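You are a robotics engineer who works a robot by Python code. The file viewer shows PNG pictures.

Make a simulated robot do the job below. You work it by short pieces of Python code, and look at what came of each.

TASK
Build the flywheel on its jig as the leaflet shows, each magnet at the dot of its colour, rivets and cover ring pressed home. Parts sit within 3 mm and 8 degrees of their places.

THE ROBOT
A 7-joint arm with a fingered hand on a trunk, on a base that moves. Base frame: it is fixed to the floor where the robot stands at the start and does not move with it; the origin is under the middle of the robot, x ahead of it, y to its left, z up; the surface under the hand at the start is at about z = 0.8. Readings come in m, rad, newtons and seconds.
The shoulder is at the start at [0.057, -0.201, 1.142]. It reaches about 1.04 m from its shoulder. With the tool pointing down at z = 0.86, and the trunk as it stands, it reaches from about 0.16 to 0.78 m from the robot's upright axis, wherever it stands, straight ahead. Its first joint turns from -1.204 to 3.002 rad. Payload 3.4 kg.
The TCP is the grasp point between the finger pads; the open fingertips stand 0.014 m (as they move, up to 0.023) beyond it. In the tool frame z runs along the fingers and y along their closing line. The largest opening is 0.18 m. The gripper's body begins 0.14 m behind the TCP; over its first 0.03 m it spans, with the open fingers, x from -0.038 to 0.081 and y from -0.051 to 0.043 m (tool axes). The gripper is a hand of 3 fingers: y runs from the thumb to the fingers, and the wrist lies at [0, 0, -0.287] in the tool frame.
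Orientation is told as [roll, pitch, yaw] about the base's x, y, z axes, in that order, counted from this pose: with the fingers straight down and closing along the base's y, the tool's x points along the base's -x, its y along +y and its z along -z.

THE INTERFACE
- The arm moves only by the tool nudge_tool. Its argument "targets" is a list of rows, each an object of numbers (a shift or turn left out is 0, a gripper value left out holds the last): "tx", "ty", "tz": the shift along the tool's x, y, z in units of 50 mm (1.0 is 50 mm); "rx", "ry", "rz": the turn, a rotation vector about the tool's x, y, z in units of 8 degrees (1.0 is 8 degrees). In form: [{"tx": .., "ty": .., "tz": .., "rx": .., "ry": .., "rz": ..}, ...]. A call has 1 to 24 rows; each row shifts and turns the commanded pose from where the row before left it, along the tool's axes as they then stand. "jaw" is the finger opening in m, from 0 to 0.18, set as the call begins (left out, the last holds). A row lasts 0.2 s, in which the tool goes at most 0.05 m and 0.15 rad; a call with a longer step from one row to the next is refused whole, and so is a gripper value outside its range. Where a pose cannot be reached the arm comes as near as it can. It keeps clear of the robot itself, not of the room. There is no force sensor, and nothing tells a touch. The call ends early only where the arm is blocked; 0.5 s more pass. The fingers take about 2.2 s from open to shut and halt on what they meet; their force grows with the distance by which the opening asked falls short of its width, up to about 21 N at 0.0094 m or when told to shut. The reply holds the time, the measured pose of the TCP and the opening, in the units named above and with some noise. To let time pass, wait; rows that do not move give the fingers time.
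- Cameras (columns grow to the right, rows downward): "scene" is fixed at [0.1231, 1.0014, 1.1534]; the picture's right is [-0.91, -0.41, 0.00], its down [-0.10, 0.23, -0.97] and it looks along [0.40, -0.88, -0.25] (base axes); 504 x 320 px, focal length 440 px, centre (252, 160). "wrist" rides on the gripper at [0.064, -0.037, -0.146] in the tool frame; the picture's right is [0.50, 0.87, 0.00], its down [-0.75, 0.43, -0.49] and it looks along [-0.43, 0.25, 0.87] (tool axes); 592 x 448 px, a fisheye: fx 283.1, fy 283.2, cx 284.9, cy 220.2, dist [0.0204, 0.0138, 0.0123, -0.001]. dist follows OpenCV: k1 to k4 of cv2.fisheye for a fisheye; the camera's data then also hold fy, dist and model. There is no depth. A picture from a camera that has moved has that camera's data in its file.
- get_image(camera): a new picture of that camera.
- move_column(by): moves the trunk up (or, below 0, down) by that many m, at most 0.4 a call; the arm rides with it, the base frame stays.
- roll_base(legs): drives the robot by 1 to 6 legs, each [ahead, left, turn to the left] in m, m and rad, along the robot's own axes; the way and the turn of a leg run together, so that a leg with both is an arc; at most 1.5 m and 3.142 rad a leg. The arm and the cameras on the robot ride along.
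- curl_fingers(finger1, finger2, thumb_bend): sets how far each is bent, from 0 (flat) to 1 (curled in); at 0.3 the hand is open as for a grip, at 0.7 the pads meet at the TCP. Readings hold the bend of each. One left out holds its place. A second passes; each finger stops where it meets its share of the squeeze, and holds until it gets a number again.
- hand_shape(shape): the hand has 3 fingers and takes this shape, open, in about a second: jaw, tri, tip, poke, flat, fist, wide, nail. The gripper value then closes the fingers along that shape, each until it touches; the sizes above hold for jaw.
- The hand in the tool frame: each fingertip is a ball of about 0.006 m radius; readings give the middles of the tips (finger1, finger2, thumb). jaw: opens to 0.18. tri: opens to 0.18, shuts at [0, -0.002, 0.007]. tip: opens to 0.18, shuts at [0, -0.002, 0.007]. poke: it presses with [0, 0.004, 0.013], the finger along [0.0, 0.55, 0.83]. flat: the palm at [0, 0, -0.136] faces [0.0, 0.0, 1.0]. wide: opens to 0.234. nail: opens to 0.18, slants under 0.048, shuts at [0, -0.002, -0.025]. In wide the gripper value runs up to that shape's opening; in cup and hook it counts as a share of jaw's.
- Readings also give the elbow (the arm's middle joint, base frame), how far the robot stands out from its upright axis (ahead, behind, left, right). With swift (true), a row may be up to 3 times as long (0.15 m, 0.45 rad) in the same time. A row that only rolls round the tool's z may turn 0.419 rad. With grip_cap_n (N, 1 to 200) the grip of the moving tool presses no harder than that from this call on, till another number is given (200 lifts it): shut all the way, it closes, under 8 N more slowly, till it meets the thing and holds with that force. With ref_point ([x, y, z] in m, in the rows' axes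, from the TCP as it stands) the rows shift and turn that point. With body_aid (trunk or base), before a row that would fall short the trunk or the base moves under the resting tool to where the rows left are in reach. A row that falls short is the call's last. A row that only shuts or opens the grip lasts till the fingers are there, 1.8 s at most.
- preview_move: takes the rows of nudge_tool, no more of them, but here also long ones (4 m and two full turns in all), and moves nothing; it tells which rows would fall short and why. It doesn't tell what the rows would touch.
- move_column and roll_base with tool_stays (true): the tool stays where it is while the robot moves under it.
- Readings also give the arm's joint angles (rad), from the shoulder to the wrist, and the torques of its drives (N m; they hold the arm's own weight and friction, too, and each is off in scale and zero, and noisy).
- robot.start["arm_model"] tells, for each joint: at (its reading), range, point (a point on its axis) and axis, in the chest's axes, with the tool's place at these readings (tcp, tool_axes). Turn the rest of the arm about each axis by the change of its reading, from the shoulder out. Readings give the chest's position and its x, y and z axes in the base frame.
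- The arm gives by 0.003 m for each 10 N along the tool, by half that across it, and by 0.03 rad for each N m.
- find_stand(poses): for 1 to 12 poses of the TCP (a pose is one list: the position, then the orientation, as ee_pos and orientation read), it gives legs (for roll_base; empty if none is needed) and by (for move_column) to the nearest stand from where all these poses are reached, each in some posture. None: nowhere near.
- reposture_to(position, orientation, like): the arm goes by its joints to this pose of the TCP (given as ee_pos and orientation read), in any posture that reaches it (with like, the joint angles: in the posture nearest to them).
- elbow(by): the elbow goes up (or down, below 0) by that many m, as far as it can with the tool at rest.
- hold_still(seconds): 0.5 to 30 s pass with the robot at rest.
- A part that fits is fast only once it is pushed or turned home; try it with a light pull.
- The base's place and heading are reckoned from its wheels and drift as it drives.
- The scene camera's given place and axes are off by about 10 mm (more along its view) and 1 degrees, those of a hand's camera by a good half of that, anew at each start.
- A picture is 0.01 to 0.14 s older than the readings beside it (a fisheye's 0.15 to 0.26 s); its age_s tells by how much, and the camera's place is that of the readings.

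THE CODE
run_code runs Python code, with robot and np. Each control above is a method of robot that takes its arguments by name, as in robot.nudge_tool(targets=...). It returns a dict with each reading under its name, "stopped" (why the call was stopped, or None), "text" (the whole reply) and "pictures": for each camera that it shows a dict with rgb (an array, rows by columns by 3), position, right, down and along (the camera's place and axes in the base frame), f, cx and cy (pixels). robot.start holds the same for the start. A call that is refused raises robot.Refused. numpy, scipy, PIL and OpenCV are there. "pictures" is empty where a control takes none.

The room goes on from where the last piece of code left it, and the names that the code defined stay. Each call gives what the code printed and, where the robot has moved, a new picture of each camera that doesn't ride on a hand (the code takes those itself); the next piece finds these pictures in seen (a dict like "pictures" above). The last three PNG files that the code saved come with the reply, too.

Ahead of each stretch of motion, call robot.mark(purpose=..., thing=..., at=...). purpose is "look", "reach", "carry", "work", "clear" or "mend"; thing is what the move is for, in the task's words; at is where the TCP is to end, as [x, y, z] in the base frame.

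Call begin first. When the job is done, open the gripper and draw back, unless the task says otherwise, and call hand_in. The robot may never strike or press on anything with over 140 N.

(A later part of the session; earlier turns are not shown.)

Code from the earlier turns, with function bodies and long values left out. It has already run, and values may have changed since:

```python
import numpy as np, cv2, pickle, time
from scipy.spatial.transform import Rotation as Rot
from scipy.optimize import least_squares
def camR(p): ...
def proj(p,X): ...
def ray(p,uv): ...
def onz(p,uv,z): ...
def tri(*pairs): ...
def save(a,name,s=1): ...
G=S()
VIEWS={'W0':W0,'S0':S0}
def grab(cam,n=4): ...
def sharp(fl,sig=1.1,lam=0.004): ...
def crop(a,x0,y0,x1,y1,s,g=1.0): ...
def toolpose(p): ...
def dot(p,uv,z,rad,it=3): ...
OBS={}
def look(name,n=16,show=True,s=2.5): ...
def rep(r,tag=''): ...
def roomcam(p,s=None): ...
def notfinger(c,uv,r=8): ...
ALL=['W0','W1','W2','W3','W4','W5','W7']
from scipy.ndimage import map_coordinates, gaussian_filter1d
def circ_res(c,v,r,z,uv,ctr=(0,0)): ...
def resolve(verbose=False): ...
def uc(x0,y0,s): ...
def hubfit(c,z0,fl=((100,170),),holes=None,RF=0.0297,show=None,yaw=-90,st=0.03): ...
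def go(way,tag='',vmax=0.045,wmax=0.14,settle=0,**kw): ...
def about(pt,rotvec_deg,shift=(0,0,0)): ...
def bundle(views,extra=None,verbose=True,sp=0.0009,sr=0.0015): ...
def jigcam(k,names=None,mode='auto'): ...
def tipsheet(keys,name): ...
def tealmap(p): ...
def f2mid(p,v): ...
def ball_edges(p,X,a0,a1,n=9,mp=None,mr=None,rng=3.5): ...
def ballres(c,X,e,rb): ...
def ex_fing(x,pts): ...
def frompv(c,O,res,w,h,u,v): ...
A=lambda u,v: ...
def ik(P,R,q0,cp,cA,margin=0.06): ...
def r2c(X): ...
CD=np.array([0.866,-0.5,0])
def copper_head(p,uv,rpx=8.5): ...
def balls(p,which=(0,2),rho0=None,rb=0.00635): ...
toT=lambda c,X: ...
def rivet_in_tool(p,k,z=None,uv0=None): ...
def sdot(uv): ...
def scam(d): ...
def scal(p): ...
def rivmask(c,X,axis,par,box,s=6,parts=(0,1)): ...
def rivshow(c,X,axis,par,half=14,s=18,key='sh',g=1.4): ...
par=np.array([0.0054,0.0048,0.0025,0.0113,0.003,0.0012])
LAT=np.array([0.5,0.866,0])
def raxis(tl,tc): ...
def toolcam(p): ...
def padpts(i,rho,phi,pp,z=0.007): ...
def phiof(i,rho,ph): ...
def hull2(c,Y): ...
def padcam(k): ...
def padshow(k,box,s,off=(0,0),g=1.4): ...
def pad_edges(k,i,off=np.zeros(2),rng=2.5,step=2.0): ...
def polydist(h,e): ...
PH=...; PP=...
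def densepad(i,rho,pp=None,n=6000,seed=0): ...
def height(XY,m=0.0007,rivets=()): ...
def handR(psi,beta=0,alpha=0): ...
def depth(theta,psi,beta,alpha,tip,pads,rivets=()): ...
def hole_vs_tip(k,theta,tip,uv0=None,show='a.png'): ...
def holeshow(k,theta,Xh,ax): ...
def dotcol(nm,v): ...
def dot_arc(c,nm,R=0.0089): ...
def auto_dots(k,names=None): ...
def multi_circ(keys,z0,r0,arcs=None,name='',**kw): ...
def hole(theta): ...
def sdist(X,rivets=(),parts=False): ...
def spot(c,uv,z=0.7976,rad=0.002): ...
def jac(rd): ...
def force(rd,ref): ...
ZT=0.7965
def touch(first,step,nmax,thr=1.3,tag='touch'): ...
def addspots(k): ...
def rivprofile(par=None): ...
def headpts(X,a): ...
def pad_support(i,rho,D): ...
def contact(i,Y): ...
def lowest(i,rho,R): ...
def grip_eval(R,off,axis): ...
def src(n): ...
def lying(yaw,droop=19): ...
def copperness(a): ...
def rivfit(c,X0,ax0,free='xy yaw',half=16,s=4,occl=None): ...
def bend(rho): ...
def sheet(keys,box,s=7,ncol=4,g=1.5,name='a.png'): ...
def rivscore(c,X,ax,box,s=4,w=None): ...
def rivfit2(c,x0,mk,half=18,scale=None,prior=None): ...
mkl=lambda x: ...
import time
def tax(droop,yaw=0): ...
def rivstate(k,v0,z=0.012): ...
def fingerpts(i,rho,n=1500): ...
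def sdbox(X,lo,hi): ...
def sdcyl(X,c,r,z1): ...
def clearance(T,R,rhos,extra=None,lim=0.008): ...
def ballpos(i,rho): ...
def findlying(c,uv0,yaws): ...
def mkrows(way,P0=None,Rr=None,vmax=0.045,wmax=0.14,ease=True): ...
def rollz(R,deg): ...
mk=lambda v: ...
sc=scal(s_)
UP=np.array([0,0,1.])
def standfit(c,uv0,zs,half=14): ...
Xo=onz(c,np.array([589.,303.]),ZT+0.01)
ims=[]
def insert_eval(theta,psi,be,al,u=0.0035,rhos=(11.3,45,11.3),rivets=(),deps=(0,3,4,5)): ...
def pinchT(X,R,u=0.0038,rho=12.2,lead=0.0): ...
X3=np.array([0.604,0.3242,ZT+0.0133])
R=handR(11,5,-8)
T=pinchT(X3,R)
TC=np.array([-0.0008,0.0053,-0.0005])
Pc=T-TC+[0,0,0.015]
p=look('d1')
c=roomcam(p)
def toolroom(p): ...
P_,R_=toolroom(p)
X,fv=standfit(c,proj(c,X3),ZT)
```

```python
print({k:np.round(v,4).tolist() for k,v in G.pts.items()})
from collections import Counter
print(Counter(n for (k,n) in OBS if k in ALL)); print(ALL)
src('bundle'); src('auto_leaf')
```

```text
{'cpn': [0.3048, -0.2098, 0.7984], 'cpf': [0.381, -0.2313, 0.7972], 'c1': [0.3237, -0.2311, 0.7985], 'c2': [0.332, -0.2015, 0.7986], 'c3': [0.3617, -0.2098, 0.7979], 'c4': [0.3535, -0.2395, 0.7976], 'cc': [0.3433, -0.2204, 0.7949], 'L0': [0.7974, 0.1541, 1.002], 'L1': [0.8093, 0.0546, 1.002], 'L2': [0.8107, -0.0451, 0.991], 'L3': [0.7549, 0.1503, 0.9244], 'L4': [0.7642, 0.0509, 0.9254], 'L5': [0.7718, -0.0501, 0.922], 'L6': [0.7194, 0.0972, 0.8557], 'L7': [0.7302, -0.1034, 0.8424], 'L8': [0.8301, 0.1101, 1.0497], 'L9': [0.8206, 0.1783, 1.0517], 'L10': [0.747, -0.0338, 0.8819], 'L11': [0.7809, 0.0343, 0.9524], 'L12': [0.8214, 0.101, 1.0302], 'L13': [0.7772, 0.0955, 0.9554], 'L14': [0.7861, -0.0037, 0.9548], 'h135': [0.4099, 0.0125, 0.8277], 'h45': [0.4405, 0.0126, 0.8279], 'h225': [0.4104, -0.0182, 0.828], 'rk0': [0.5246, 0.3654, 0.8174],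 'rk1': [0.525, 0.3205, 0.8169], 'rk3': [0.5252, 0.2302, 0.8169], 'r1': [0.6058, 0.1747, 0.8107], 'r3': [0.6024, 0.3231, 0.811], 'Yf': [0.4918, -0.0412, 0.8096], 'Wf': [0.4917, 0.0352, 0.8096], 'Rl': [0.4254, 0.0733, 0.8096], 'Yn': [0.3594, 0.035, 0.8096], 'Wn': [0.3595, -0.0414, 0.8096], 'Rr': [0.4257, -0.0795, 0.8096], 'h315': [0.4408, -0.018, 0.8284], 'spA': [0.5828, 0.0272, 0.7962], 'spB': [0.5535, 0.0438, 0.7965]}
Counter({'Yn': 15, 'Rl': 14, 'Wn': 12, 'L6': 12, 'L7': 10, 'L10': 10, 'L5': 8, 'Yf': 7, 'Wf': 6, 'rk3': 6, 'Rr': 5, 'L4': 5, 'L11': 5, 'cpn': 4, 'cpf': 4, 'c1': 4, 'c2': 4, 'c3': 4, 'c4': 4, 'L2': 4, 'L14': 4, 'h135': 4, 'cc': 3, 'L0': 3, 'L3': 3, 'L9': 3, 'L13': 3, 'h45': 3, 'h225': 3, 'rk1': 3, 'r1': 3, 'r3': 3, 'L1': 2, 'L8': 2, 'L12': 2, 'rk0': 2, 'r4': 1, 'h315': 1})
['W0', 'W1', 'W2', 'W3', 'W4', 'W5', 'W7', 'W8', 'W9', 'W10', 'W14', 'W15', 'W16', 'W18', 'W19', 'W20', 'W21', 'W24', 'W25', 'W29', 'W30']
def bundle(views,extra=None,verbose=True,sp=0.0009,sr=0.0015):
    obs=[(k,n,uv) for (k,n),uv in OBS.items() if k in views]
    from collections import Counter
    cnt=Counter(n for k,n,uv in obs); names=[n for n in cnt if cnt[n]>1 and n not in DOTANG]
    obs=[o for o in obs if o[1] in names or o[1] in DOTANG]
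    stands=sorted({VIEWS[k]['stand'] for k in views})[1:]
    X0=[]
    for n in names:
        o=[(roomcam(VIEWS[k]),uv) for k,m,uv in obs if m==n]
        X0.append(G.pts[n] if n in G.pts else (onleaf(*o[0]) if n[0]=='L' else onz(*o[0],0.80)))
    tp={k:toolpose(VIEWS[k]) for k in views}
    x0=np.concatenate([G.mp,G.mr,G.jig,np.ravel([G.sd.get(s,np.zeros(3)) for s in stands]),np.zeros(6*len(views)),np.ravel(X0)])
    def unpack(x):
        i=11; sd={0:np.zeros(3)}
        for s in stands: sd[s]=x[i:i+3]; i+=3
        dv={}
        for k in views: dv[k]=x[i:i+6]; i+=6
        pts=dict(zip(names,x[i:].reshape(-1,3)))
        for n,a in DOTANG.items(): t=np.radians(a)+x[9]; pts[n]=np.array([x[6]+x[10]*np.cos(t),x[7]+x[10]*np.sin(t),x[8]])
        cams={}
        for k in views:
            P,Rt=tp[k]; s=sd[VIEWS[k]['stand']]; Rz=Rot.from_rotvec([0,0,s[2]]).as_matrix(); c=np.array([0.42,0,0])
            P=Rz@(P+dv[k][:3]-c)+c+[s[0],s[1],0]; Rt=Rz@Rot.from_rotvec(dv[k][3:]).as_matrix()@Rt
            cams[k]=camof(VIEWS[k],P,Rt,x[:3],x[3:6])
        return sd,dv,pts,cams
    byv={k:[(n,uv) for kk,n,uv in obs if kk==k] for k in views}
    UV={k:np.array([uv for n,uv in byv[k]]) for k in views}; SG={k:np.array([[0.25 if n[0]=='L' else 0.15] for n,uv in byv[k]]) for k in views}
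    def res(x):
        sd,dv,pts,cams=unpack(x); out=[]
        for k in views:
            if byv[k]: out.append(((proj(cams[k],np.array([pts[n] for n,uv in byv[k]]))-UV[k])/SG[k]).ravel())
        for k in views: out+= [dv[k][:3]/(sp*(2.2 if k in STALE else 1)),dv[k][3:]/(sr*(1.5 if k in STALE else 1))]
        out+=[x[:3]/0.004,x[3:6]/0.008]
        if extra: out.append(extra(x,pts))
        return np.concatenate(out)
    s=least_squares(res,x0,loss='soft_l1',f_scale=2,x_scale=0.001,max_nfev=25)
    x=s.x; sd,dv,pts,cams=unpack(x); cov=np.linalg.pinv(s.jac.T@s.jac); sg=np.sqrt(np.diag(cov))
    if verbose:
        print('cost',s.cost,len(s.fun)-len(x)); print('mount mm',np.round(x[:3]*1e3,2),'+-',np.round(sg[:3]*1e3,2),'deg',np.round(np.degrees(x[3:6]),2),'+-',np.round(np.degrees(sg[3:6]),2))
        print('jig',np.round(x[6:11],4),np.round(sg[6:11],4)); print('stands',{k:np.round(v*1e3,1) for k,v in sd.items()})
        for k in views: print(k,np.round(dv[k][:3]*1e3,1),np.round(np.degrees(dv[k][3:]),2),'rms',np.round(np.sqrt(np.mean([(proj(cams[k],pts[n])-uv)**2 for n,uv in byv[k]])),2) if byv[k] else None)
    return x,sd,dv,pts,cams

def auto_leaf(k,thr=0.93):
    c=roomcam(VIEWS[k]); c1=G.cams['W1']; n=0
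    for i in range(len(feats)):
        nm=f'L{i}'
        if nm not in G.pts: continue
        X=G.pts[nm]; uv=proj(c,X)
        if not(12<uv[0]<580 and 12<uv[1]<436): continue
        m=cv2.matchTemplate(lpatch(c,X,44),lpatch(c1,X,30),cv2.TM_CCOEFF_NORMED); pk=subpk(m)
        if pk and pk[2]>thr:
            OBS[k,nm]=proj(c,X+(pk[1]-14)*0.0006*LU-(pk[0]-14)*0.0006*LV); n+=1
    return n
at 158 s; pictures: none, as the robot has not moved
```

```python
G.pts['rk2']=np.array([0.525,0.2755,0.8169]); G.pts['r2']=np.array([0.5525,0.2785,0.813]); G.pts['r4']=np.array([0.6152,0.389,0.8098])
def addrack(k,heads=('r2','r3','r4')):
    c=roomcam(VIEWS[k]); out=[]
    for n in('rk0','rk1','rk2','rk3'):
        uv=proj(c,G.pts[n])
        if 10<uv[0]<582 and 10<uv[1]<438 and notfinger(c,uv,6):
            q,rr=dot(c,uv,0.8169,0.0029)
            if 0.002<rr<0.0036: OBS[k,n]=q; out.append((n,round(rr*1e3,2),np.round(q-uv,1).tolist()))
    for n in heads:
        uv=proj(c,G.pts[n])
        if 16<uv[0]<576 and 16<uv[1]<432 and notfinger(c,uv,7):
            X,fv=standfit(c,uv,0.7997 if n=='r2' else ZT); q=proj(c,X)
            if np.abs(q-uv).max()<5: OBS[k,n+'h']=q; G.pts.setdefault(n+'h',X); out.append((n,round(fv,1),np.round(q-uv,1).tolist()))
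    print(k,out)
for k in('c29','d1','W19','W20','W21','W24'): addrack(k)
ALL+= [k for k in('c29','d1','c1','c6','c13','c25','c24') if k not in ALL]
t0=time.time(); resolve(True); print(time.time()-t0)
print({k:np.round(G.pts[k],4).tolist() for k in G.pts if k[0] in 'rs'})
```

```text
c29 [('rk0', np.float32(2.79), [-0.5, 0.6]), ('rk1', np.float32(2.82), [-0.4, 0.7]), ('rk2', np.float32(3.0), [-0.9, 0.9]), ('rk3', np.float32(3.08), [-1.0, 0.9]), ('r2', np.float64(11.2), [0.3, 1.3]), ('r3', np.float64(2.3), [-0.8, 0.8]), ('r4', np.float64(1.8), [-0.2, 0.7])]
d1 [('rk0', np.float32(3.02), [0.7, 1.5]), ('rk1', np.float32(3.15), [1.4, 1.3]), ('rk2', np.float32(3.19), [1.2, 1.0]), ('r2', np.float64(71.0), [-0.9, -3.8]), ('r3', np.float64(6.6), [1.1, 1.6]), ('r4', np.float64(2.8), [0.5, 0.7])]
W19 [('rk0', np.float32(2.95), [0.8, -0.6]), ('rk1', np.float32(2.9), [0.7, -0.4]), ('rk3', np.float32(2.74), [0.5, 0.0]), ('r3', np.float64(1.5), [0.8, -0.2]), ('r4', np.float64(1.9), [0.3, 0.9])]
W20 [('rk3', np.float32(3.17), [0.7, 2.9]), ('r3', np.float64(4.3), [2.1, 2.8])]
W21 [('rk3', np.float32(3.21), [-0.6, -0.5]), ('r3', np.float64(4.7), [0.2, -0.1])]
W24 [('rk3', np.float32(3.02), [-0.2, -1.3]), ('r3', np.float64(2.7), [-0.4, -1.5])]
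cost 99.26502191392751 364
mount mm [-0.36 -0.78 -4.99] +- [0.25 0.24 0.54] deg [-0.56 -0.53 -0.11] +- [0.04 0.05 0.06]
jig [ 0.4254 -0.0033  0.8106  0.0012  0.0763] [0.0009 0.0008 0.0006 0.0018 0.0001]
stands {0: array([0., 0., 0.]), 1: array([-2.1,  2.3,  0.8]), 2: array([-2.2,  2.2, -0.2])}
W0 [-0.   0.1  0.2] [0.   0.   0.05] rms 0.06
W1 [-0.7 -1.2 -0.7] [ 0.01  0.01 -0.08] rms 0.05
W2 [0.8 0.8 0.7] [ 0.06 -0.27 -0.02] rms 0.06
W3 [-0.3  0.5  0.2] [ 0.04 -0.04  0.  ] rms 0.09
W4 [ 1.  -0.9  1.4] [-0.02 -0.1   0.01] rms 0.14
W5 [-1.1  1.1  4.6] [-0.06  0.11  0.  ] rms 0.13
W7 [-0.3 -0.3  0.1] [-0.19  0.11  0.02] rms 0.17
W8 [ 0.3 -0.8  0.1] [-0.01  0.02  0.07] rms 0.02
W9 [ 0.5  0.3 -0.3] [-0.    0.04  0.02] rms 0.02
W10 [ 0.6 -0.   1. ] [ 0.01 -0.14  0.03] rms 0.06
W14 [1.1 0.  0.6] [-0.02 -0.01 -0.01] rms 0.03
W15 [-0.8 -0.4  0.7] [-0.   -0.06 -0.03] rms 0.05
W16 [1.6 0.1 1.8] [0.02 0.05 0.  ] rms 0.02
W18 [ 1.4  0.1 -1.7] [ 0.06  0.16 -0.07] rms 0.1
W19 [ 0.3 -1.1 -0.9] [0.14 0.05 0.06] rms 0.07
W20 [-2.1  0.8 -1.4] [-0.03 -0.03 -0.02] rms 0.06
W21 [ 0.3  0.  -0.2] [ 0.08 -0.01  0.11] rms 0.06
W24 [ 0.6 -0.7  1. ] [-0.03 -0.05 -0.06] rms 0.1
W25 [-0.3  0.9  1.1] [ 0.02  0.02 -0.01] rms 0.1
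W29 [-0.6 -0.1 -0.6] [ 0.01  0.07 -0.09] rms 0.25
W30 [0.6 0.8 0.1] [-0.   -0.03  0.05] rms 0.07
c29 [-0.8  0.9  0. ] [-0.05 -0.04 -0.05] rms 0.06
d1 [-0.1 -0.6 -0.4] [-0.    0.05  0.05] rms 0.05
c1 [ 1.1 -0.6 -0.3] [-0.02 -0.03 -0.07] rms 0.04
c6 [ 0.1 -0.6 -0.2] [-0.01 -0.01 -0.04] rms 0.02
c13 [-1.8  0.6 -0.1] [0.05 0.03 0.01] rms 0.06
c25 [ 0.9 -0.4  0.4] [ 0.1  -0.04  0.01] rms 0.1
c24 [ 1.   0.1 -1.1] [-0.02  0.01  0.01] rms 0.05
bad [('W29', 'h135', array([0.99, 0.25]))]
24.12693214416504
{'rk0': [0.5247, 0.3647, 0.8181], 'rk1': [0.5248, 0.3197, 0.818], 'rk3': [0.5251, 0.2296, 0.8179], 'r1': [0.6056, 0.1741, 0.8117], 'r3': [0.6023, 0.3225, 0.812], 'spB': [0.5513, 0.0407, 0.8035], 'rk2': [0.5249, 0.2747, 0.818], 'r2h': [0.5508, 0.2745, 0.8183], 'r3h': [0.6023, 0.3225, 0.8119], 'r4h': [0.6143, 0.3866, 0.812]}
at 158 s; pictures: none, as the robot has not moved
```

```python
print('new rel',np.round((G.pts['r3h']-(G.cams['d1']['position']))*1e3,1))
keep={n:G.pts[n]-(G.pts['rk1']-np.array([0.5250,0.3205,0.8169])) for n in('rk2','r3h','r4h')}
del OBS['d1','r2h']; del OBS['c29','r2h']
ALL[:]=[k for k in ALL if k[0]=='W']
resolve(False); print(np.round(G.jig,4),np.round(G.mp*1e3,2),np.round(np.degrees(G.mr),2),G.sd)
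print({k:np.round(G.pts[k],4).tolist() for k in G.pts if k[0] in 'rs'})
dlt=G.pts['rk1']-np.array([0.5250,0.3205,0.8169])
for n in keep: G.pts[n]=keep[n]+dlt
G.pts['spA']=np.array([0.5828,0.0272,0.7962]); G.pts['spB']=np.array([0.5535,0.0438,0.7965])
c=jigcam('d1'); P_,R_=c['tool']; X3=G.pts['r3h']; print(np.round(P_,4),X3,'move',np.round((pinchT(X3,R_)-P_)*1e3,1))
```

```text
new rel [  55.9   68.6 -163.2]
bad [('W29', 'h135', array([0.99, 0.25]))]
[ 0.4256 -0.0031  0.8096  0.0019  0.0764] [-0.69 -0.68 -4.56] [-0.53 -0.5  -0.14] {0: array([0., 0., 0.]), 1: array([-0.00214832,  0.00259512,  0.00080184]), 2: array([-0.00232042,  0.00288846, -0.00011557])}
{'rk0': [0.5247, 0.3654, 0.8174], 'rk1': [0.525, 0.3205, 0.817], 'rk3': [0.5252, 0.2302, 0.817], 'r1': [0.6059, 0.1747, 0.8107], 'r3': [0.6025, 0.3232, 0.8111], 'r3h': [0.6024, 0.3232, 0.8111]}
d1 ['rk0', 'rk1', 'rk2', 'r3h', 'r4h'] d [-0.  -0.8 -0.9] [0.01 0.09 0.03] res 0.4 tool-cmd [-0.5  4.3 -1.1]
[0.6085 0.3261 0.8357] [0.60252482 0.32327917 0.81089897] move [ -1.7   0.1 -13.3]
at 158 s; pictures: none, as the robot has not moved
```

```python
go([(G.P+[-0.0015,0.0002,-0.0130],None,0.005)],'down',settle=1)
r=robot.curl_fingers(finger1=bend(15.2),finger2=bend(43),thumb_bend=bend(15.8)); rep(r,'narrow')
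def pinchstate(k,X,zs=None,show=True):
    p=look(k,show=False); c=roomcam(p); ct=toolcam(p); Rt=c_R=toolroom(p)[1]
    b=balls(p); hb=(b[0]+b[2])/2
    mk=lambda v:(hb+Rt.T@np.array([v[0],v[1],-X]),Rt.T@UP)
    v,fv=rivfit2(ct,np.zeros(2),mk,half=16,scale=[0.001,0.001])
    d=Rt.T@np.array([v[0],v[1],0]); print('head from the ball middle: base',np.round(v*1e3,2),'cam,lat',round(d@CD*1e3,2),round(d@LAT*1e3,2),'fit',round(fv,1),'rho',[round(float(np.hypot(*b[i][:2]))*1e3,1) for i in(0,2)])
    if show: save(rivshow(ct,*mk(v),par,half=30,s=14),'a.png')
    return v,b
v,b=pinchstate('d2',0.0038)
addrack('d2',('r4',)); c=jigcam('d2'); P_,R_=c['tool']; print('u',(P_+R_@((b[0]+b[2])/2)-X3)*1e3)
```

```text
down t=159.0 pos=[0.6097 0.3248 0.8242] err_mm=[2.2 2.9 0.3] rpy=[ 8.  -4.5 10.8] rerr=[-0.3  -0.17  0.13] w=0.0236 stop=None
   q [1.684, 0.538, -1.628, 1.55, 1.599, -1.351, -0.757] tips [[0.0167, 0.0091, 0.0077], [-0.0175, 0.0091, 0.0077], [-0.0009, -0.0196, 0.0083]] bend [0.64, 0.64, 0.65]
narrow t=160.4 pos=[0.6097 0.3248 0.8243] err_mm=[2.2 2.9 0.4] rpy=[ 8.  -4.5 10.8] rerr=[-0.3  -0.17  0.13] w=0.0115 stop=None
   q [1.684, 0.538, -1.628, 1.55, 1.597, -1.351, -0.757] tips [[0.0139, 0.0086, 0.0073], [-0.0352, 0.0208, 0.0077], [-0.0013, -0.0151, 0.0079]] bend [0.66, 0.55, 0.67]
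d2 cam-tool [0.6104 0.3248 0.8226] minus cmd [ 2.82  2.85 -1.24] [-0.24 -0.06  0.22]
head from the ball middle: base [1.15 0.11] cam,lat -0.93 -0.68 fit 5.8 rho [16.0, 15.6]
Traceback (most recent call last):
  File "code135", line 12, in <module>
    addrack('d2',('r4',)); c=jigcam('d2'); P_,R_=c['tool']; print('u',(P_+R_@((b[0]+b[2])/2)-X3)*1e3)
    ~~~~~~~^^^^^^^^^^^^^^
  File "code133", line 10, in addrack
    uv=proj(c,G.pts[n])
              ~~~~~^^^
KeyError: 'r4'
at 160 s; pictures: scene, a.png
```

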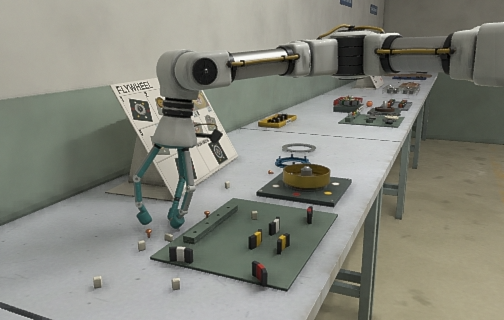

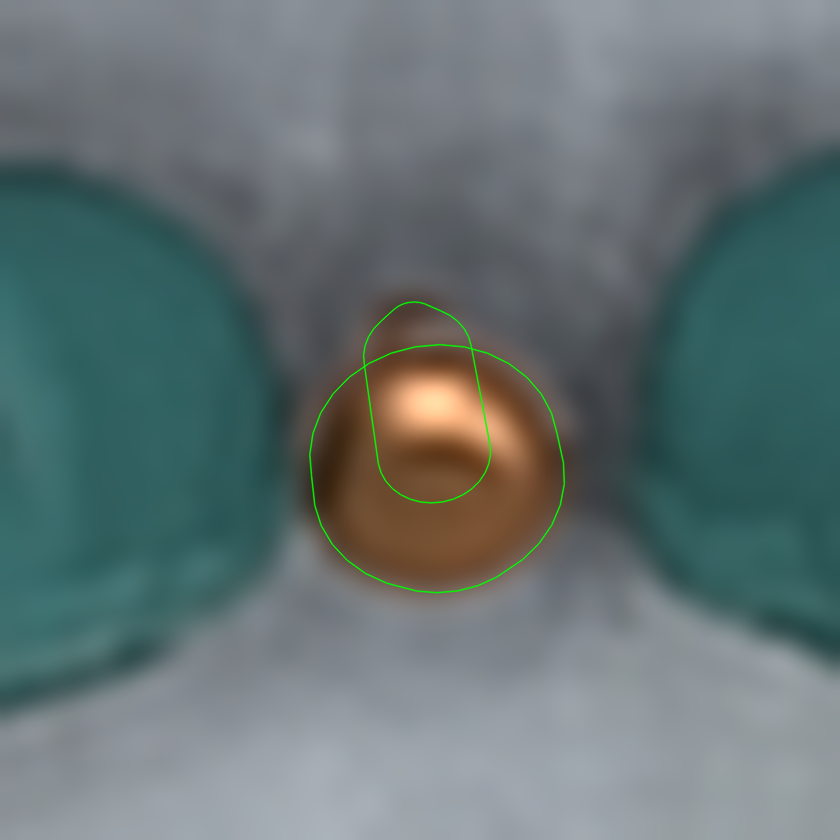

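```python
G.pts['r4']=G.pts['r4h'].copy(); G.pts['r2']=np.array([0.5515,0.2765,0.8142]); G.pts['r3']=G.pts['r3h'].copy()
addrack('d2',('r4','r3')); c=jigcam('d2'); P_,R_=c['tool']; print('ball middle - head',np.round((P_+R_@((b[0]+b[2])/2)-X3)*1e3,1))
```

```text
d2 [('rk0', np.float32(3.04), [-0.9, 1.2]), ('rk1', np.float32(3.15), [-0.6, 1.2]), ('rk2', np.float32(3.22), [-1.1, 1.2]), ('r4', np.float64(2.9), [-0.4, 1.1]), ('r3', np.float64(6.2), [-0.5, 1.4])]
d2 ['rk0', 'rk1', 'rk2', 'r4h', 'r3h'] d [-0.8 -0.1 -0.5] [-0.01  0.04 -0.07] res 0.33 tool-cmd [-0.3  5.6 -1.7]
ball middle - head [-0.9  0.3  3.3]
at 160 s; pictures: none, as the robot has not moved
```

```python
go([(G.P+[0.0006,-0.0007,0.0003],None)],'centre',settle=1)
r=robot.curl_fingers(finger1=bend(10.3),thumb_bend=bend(10.8)); rep(r,'pinch')
v,b=pinchstate('d3',0.0036,show=False)
robot.mark(purpose='carry',thing='rivet',at=[0.4145,-0.0206,0.848])
go([(G.P+[0,0,0.014],None,0.005)],'lift',settle=2)
v,b=pinchstate('d4',0.0036,show=False)
sheet(['d2','d3','d4'],(268,160,308,200),11,3,1.5)
```

```text
centre t=161.0 pos=[0.6108 0.3248 0.8232] err_mm=[ 2.7  3.6 -1. ] rpy=[ 8.  -4.5 10.8] rerr=[-0.3  -0.17  0.13] w=0.0115 stop=None
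   q [1.686, 0.539, -1.628, 1.552, 1.599, -1.353, -0.757] tips [[0.0139, 0.0086, 0.0073], [-0.0378, 0.0216, 0.0083], [-0.0013, -0.0151, 0.0079]] bend [0.66, 0.53, 0.67]
pinch t=162.1 pos=[0.6107 0.3249 0.825 ] err_mm=[2.6 3.7 0.8] rpy=[ 8.  -4.5 10.8] rerr=[-0.3  -0.17  0.13] w=0.0047 stop=None
   q [1.686, 0.538, -1.628, 1.548, 1.599, -1.353, -0.759] tips [[0.009, 0.0078, 0.0081], [-0.0378, 0.0216, 0.0083], [0.0002, -0.0108, 0.0071]] bend [0.68, 0.53, 0.68]
d3 cam-tool [0.6092 0.3233 0.8223] minus cmd [ 1.04  2.03 -1.85] [-0.21 -0.1   0.04]
head from the ball middle: base [0.43 0.55] cam,lat -0.67 0.13 fit 7.4 rho [10.8, 12.2]
lift t=163.3 pos=[0.6107 0.3245 0.8394] err_mm=[2.6 3.3 1.2] rpy=[ 8.1 -4.5 10.8] rerr=[-0.18 -0.15  0.13] w=0.0022 stop=None
   q [1.702, 0.539, -1.614, 1.553, 1.611, -1.374, -0.756] tips [[0.0075, 0.0044, 0.0083], [-0.0378, 0.0216, 0.0083], [-0.0003, -0.0107, 0.0084]] bend [0.69, 0.53, 0.68]
d4 cam-tool [0.6101 0.3242 0.8371] minus cmd [ 1.94  2.92 -1.08] [-0.08 -0.11  0.13]
head from the ball middle: base [27.42  0.  ] cam,lat -20.55 -18.09 fit 0.0 rho [8.5, 11.7]
at 164 s; pictures: scene, a.png
```

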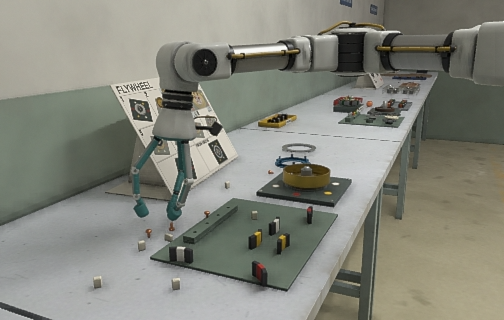

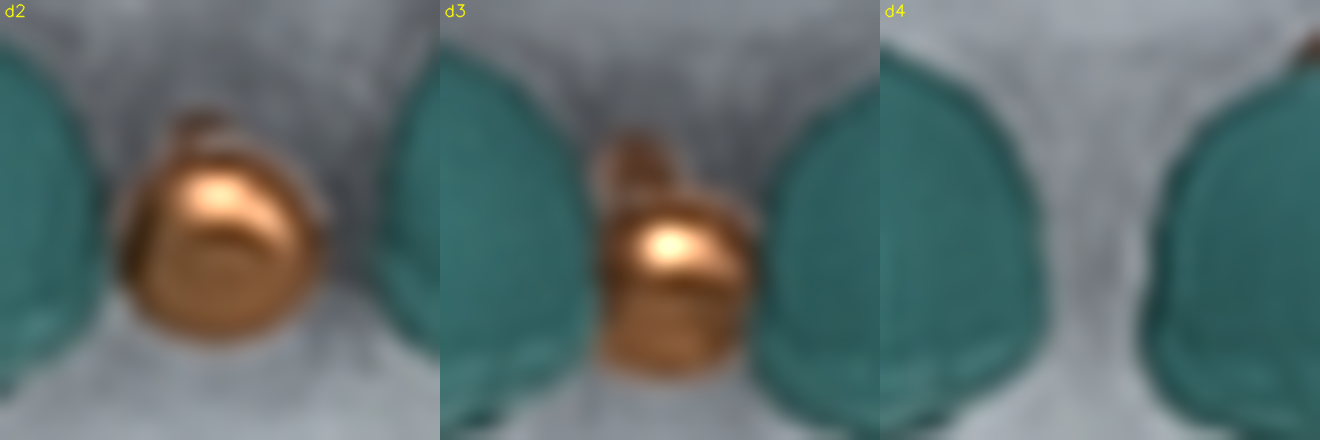

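```python
p=VIEWS['d4']; save(crop(p['sh'],225,110,375,240,8,1.4),'a.png')
s_=grab('scene',24); s_['sh']=sharp(s_['fl'],0.7,0.03); save(crop(s_['sh'],125,185,225,265,12,1.1),'b.png')
```

```text
at 164 s; pictures: a.png, b.png
```

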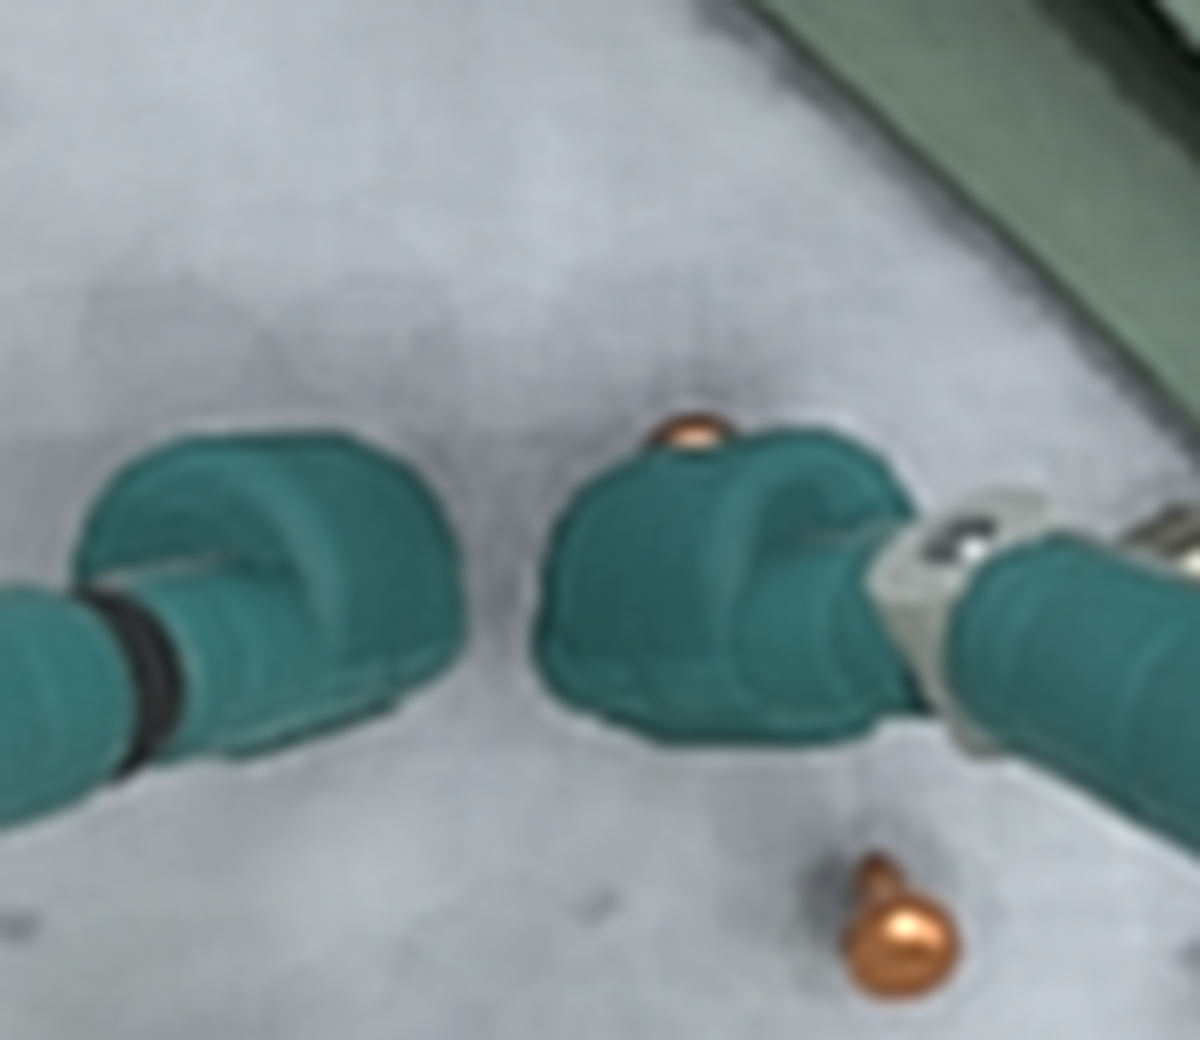

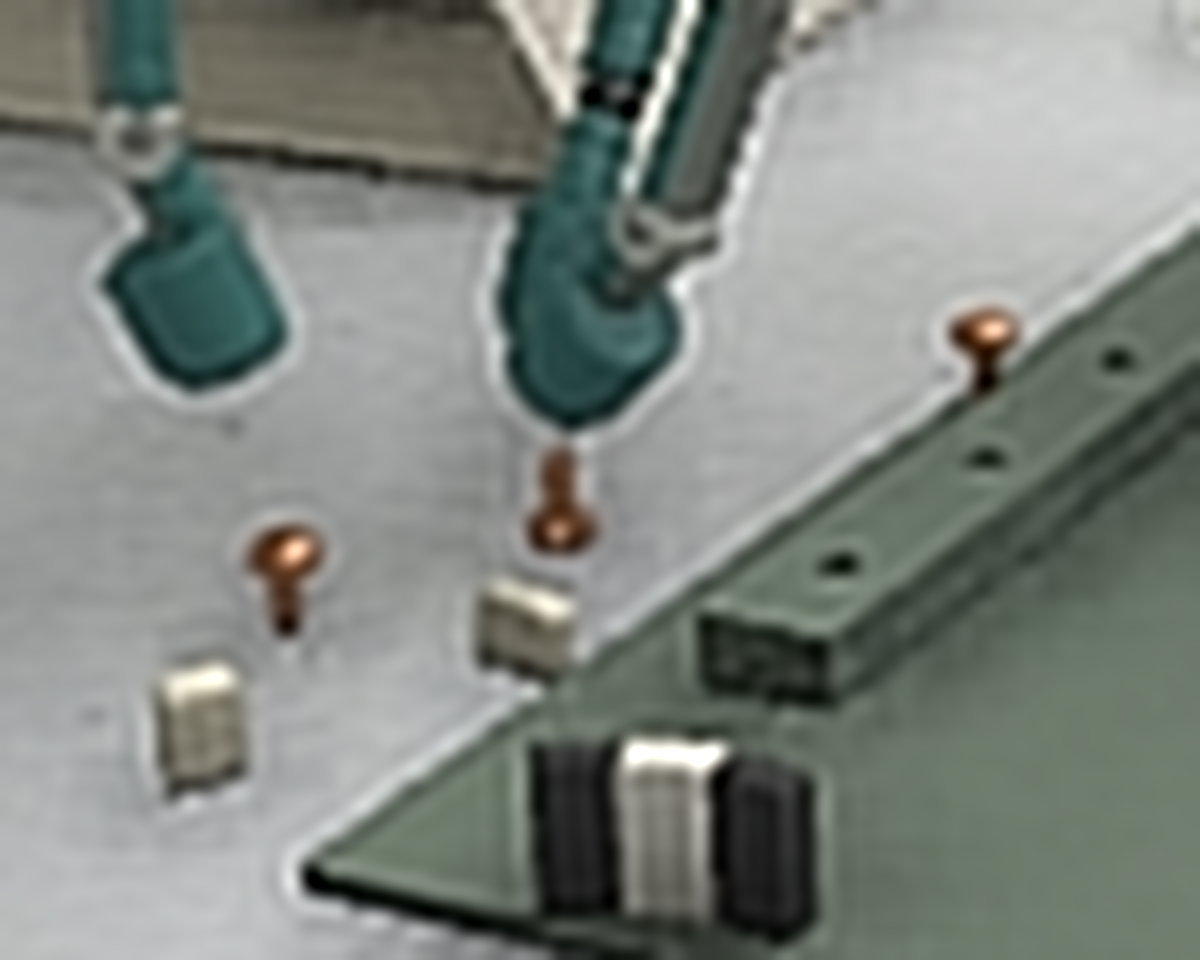

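```python
addrack('d4',('r4',)); c=jigcam('d4'); P_,R_=c['tool']; sc=scal(s_)
s_=grab('scene',64); s_['sh']=sharp(s_['fl'],0.6,0.01); sc=scal(s_)
box=(128,192,192,236); S=20
im=np.ascontiguousarray(crop(sc['sh'],*box,S,1.3)); raw=im.copy()
f=lambda uv:((np.asarray(uv)-box[:2]+.5)*S-.5)
off=proj(sc,G.pts['r4h']); print('r4 px',off)
for i,rho in((0,0.0086),(1,0.0435),(2,0.0112)):
    Y=padpts(i,rho,phiof(i,rho,PH),PP)[0]; h=cv2.convexHull(f(proj(sc,P_+Y@R_.T)).astype(np.float32))[:,0]
    cv2.polylines(im,[np.round(h*16).astype(np.int32)],True,(255,0,0),1,cv2.LINE_AA,4)
    B=P_+R_@ballpos(i,rho*1e3); cv2.circle(im,tuple(np.round(f(proj(sc,B))).astype(int)),int(0.0061*440/np.linalg.norm(B-sc['position'])*S),(255,255,0),1,cv2.LINE_AA)
for q in rivmask(sc,G.pts['r4h'],UP,par,box,S)[1]: cv2.polylines(im,[np.round(q*16).astype(np.int32)],True,(0,255,0),1,cv2.LINE_AA,4)
save(raw,'a.png'); save(im,'b.png')
```

```text
d4 [('rk0', np.float32(3.04), [-1.3, 0.1]), ('rk1', np.float32(3.11), [-1.1, -0.1]), ('rk2', np.float32(3.19), [-1.5, 0.0]), ('r4', np.float64(2.6), [-0.9, 0.2])]
d4 ['rk0', 'rk1', 'rk2', 'r4h'] d [-0.5  0.6 -0.1] [-0.    0.03  0.02] res 0.24 tool-cmd [-0.9  6.4 -1.2]
r4 px [148.61733116 230.38677042]
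at 164 s; pictures: a.png, b.png
```

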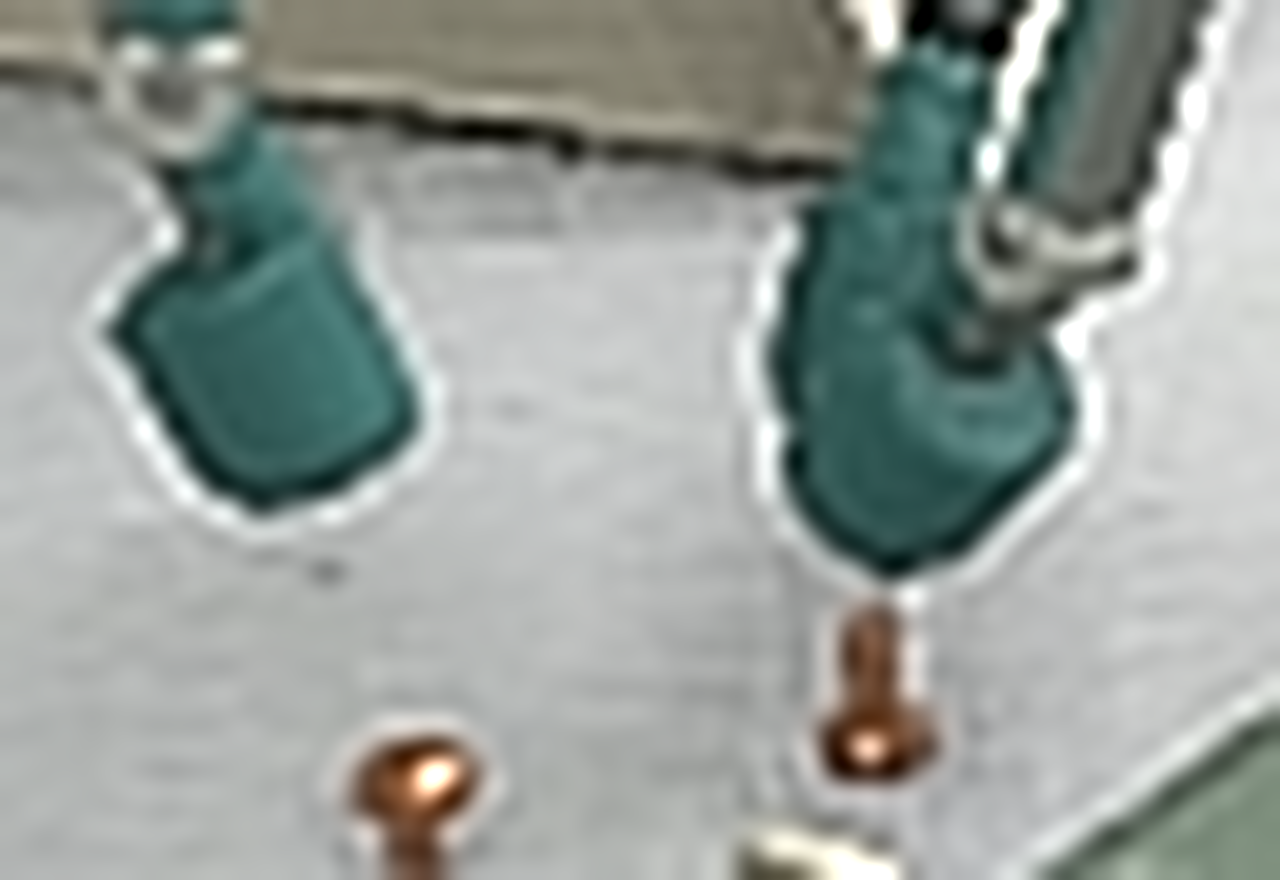

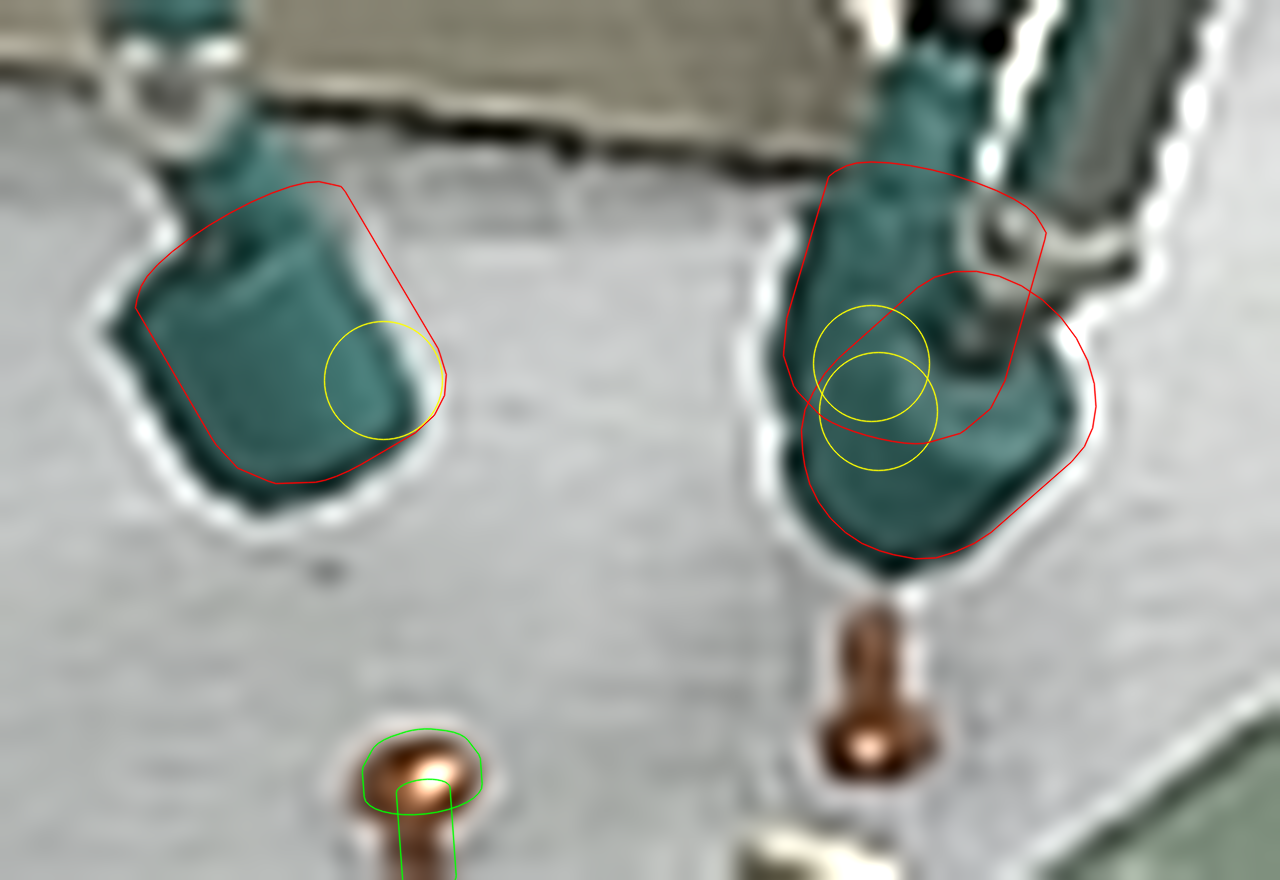

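```python
def pinchview(k,box=(268,162,310,204),S=16,g=1.5,draw=True):
    p=VIEWS[k]; ct=toolcam(p); im=np.ascontiguousarray(crop(p['sh'],*box,S,g)); f=lambda uv:((np.asarray(uv)-box[:2]+.5)*S-.5)
    if draw:
        for i in(0,2):
            B=np.array(p['read']['fingertips'][i]); d=B-ct['position']; e1=np.cross(d,[0,0,1.]); e1/=np.linalg.norm(e1); e2=np.cross(d,e1); e2/=np.linalg.norm(e2); t=np.linspace(0,2*np.pi,60)
            cv2.polylines(im,[np.round(f(proj(ct,B+0.0061*(np.cos(t)[:,None]*e1+np.sin(t)[:,None]*e2)))*16).astype(np.int32)],True,(255,255,0),1,cv2.LINE_AA,4)
    cv2.putText(im,k,(4,16),cv2.FONT_HERSHEY_SIMPLEX,0.55,(255,255,0),1,cv2.LINE_AA); return im
ks=['W22','W23','W26','d2','d3','d4']
ims=[pinchview(k,S=11) for k in ks]; save(np.vstack([np.hstack(ims[:3]),np.hstack(ims[3:])]),'a.png')
for k in ks: print(k,VIEWS[k]['read']['fingertips'])
```

```text
W22 [[0.0133, 0.0078, 0.0073], [-0.0354, 0.021, 0.0069], [0.0005, -0.0154, 0.0071]]
W23 [[0.0103, 0.0059, 0.0081], [-0.0354, 0.021, 0.0069], [-0.0008, -0.01, 0.0067]]
W26 [[0.0092, 0.0052, 0.0071], [-0.0354, 0.021, 0.0069], [-0.0001, -0.0106, 0.0073]]
d2 [[0.0139, 0.0086, 0.0073], [-0.0352, 0.0208, 0.0077], [-0.0013, -0.0151, 0.0079]]
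d3 [[0.009, 0.0078, 0.0081], [-0.0378, 0.0216, 0.0083], [0.0002, -0.0108, 0.0071]]
d4 [[0.0075, 0.0044, 0.0083], [-0.0378, 0.0216, 0.0083], [-0.0003, -0.0107, 0.0084]]
at 164 s; pictures: a.png
```

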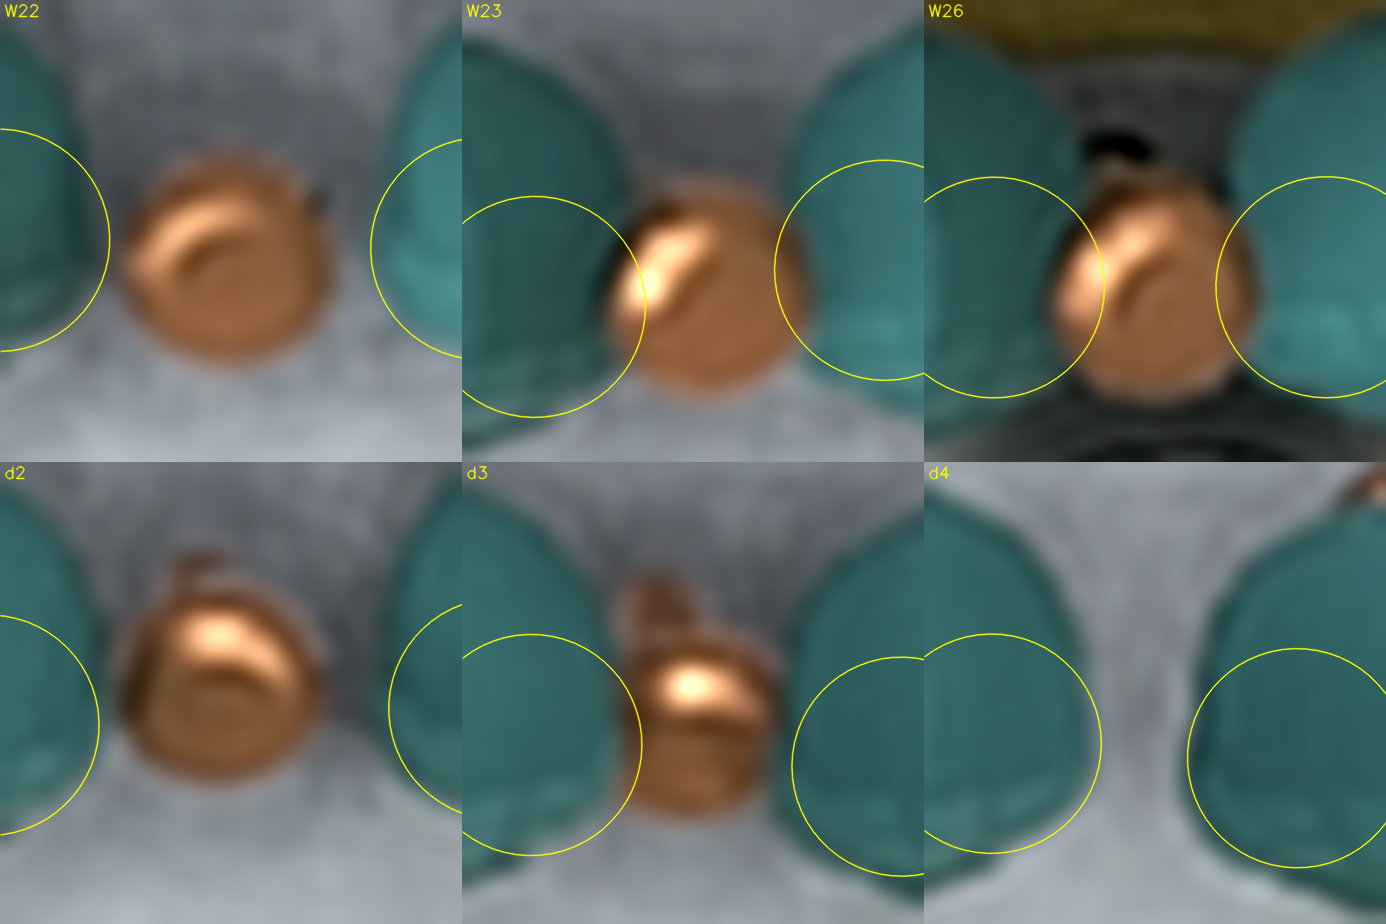

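```python
def rimfit(k,uv0,axis_t,z0=0.009,arcs=((0,360),)):
    """head centre in the tool frame from the outline of the head alone"""
    p=VIEWS[k]; ct=toolcam(p); a=p['fl']; d=ray(ct,np.array(uv0,float)); X=ct['position']+d*(z0-ct['position'][2])/d[2]
    def outline(X):
        h=cv2.convexHull(proj(ct,headpts(X,axis_t)).astype(np.float32))[:,0].astype(float); return h
    img=a[...,0]-0.5*(a[...,1]+a[...,2])
    for it in range(3):
        h=outline(X); c0=h.mean(0); E=[]
        for lo,hi in arcs:
            for t in np.radians(np.arange(lo,hi,8)):
                dd=np.array([np.cos(t),np.sin(t)]); s=np.arange(5,13,0.05); q=c0+s[:,None]*dd
                v=map_coordinates(img,[q[:,1],q[:,0]],order=3); g=-np.gradient(gaussian_filter1d(v,8)); i=np.argmax(g)
                if 3<i<len(s)-4: E.append(q[i])
        E=np.array(E)
        def res(X):
            h=outline(X).astype(np.float32); return np.array([cv2.pointPolygonTest(h,(float(e[0]),float(e[1])),True) for e in E])
        X=least_squares(res,X,x_scale=0.001,diff_step=None,loss='soft_l1',f_scale=0.2,jac=lambda X:np.stack([(res(X+1e-4*e)-res(X-1e-4*e))/2e-4 for e in np.eye(3)],1)).x
    print(k,'cam,lat,z',np.round([X@CD*1e3,X@LAT*1e3,X[2]*1e3],1),'rms',np.round(np.std(res(X)),2)); return X
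for k,uv in(('W20',None),('W21',(288.5,185)),('W22',(288.5,185.5)),('d1',(288.6,171)),('d2',(287.3,182.5))):
    p=VIEWS[k]; Rt=toolroom(p)[1]; c_=G.cams.get(k,roomcam(p)); Xr=G.pts['r1' if k[0]=='W' else 'r3h']; 
    Xt=toolcam(p)['position']+camR(toolcam(p))@camR(c_).T@(Xr-c_['position']); print('   by bundle',np.round([Xt@CD*1e3,Xt@LAT*1e3,Xt[2]*1e3],1))
    rimfit(k,proj(toolcam(p),Xt) if uv is None else uv,Rt.T@UP,Xt[2],arcs=((-30,210),))
```

```text
by bundle [ 4.8 -3.4 27.7]
W20 cam,lat,z [ 4.  -3.5 30.3] rms 0.1
   by bundle [ 7.1 -0.1  6.2]
W21 cam,lat,z [ 6.1 -0.1  8.6] rms 0.14
   by bundle [6.8 0.1 6.9]
W22 cam,lat,z [ 7.1 -0.4  6.1] rms 0.17
   by bundle [ 9.7 -0.2 23.8]
d1 cam,lat,z [10.  -0.2 22.8] rms 0.16
   by bundle [ 7.9 -1.  10.2]
d2 cam,lat,z [10.1 -1.2  5.1] rms 0.34
at 164 s; pictures: none, as the robot has not moved
```

```python
c=G.cams['d4']
Xs=tri((c,np.array([225+693/8,110+452/8])),(sc,np.array([128+872/20+0.4,192+748/20-0.35])))
print(Xs); print(onz(sc,np.array([128+872/20+0.4,192+748/20-0.35]),ZT+0.0045))
```

```text
(array([0.59315386, 0.34097933, 0.79827992]), [array([-0.1,  0.5]), array([0.2, 0.1])])
[0.590131  0.3458062 0.801    ]
at 164 s; pictures: none, as the robot has not moved
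```

```python
TC=np.array([-0.0006,0.0055,-0.0012])
R=handR(11,0,0); Pc=np.array([0.590,0.3455,0.838])-TC
robot.mark(purpose='mend',thing='fallen rivet',at=[float(v) for v in np.r_[Pc[:2],0.816]])
go([(Pc,R,0.012)],'over r3',settle=2,jaw=0.026)
p=look('d5',show=False); addrack('d5',('r4',)); c=jigcam('d5'); P_,R_=c['tool']
ZB=0.7974
def downfit(c,uv0,zs):
    X0=onz(c,np.array(uv0,float),zs+0.0037); mk=lambda v:(np.array([v[0],v[1],zs+0.0037]),-UP)
    v,fv=rivfit2(c,X0[:2],mk,half=16,scale=[0.001,0.001]); return mk(v)[0],fv
X,fv=downfit(c,proj(c,np.array([0.590,0.3455,ZB+0.0037])),ZB); print(np.round(X,4),fv,np.round(P_,4))
save(rivshow(c,X,-UP,par,half=45,s=10),'a.png')
```

```text
over r3 t=164.8 pos=[0.5926 0.3435 0.8391] err_mm=[ 2.   3.5 -0.1] rpy=[ 0.  -0.1 11.2] rerr=[ 0.01 -0.06  0.17] w=0.0257 stop=None
   q [1.737, 0.421, -1.658, 1.515, 1.606, -1.503, -0.672] tips [[0.0171, 0.0087, 0.0071], [-0.0169, 0.0103, 0.0077], [-0.0001, -0.0195, 0.0074]] bend [0.64, 0.64, 0.65]
d5 cam-tool [0.5922 0.3437 0.8384] minus cmd [ 1.6   3.74 -0.76] [-0.07 -0.    0.2 ]
d5 [('rk0', np.float32(3.06), [-0.4, -1.6]), ('rk1', np.float32(3.19), [-0.4, -1.9]), ('rk2', np.float32(3.19), [-0.7, -2.0])]
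d5 ['rk0', 'rk1', 'rk2'] d [ 0.6  1.1 -0.2] [ 0.01 -0.    0.05] res 0.1 tool-cmd [-0.1  7.7 -1. ]
[0.5934 0.3414 0.8011] 2.5870585502101218 [0.5905 0.3477 0.8382]
at 165 s; pictures: scene, a.png
```

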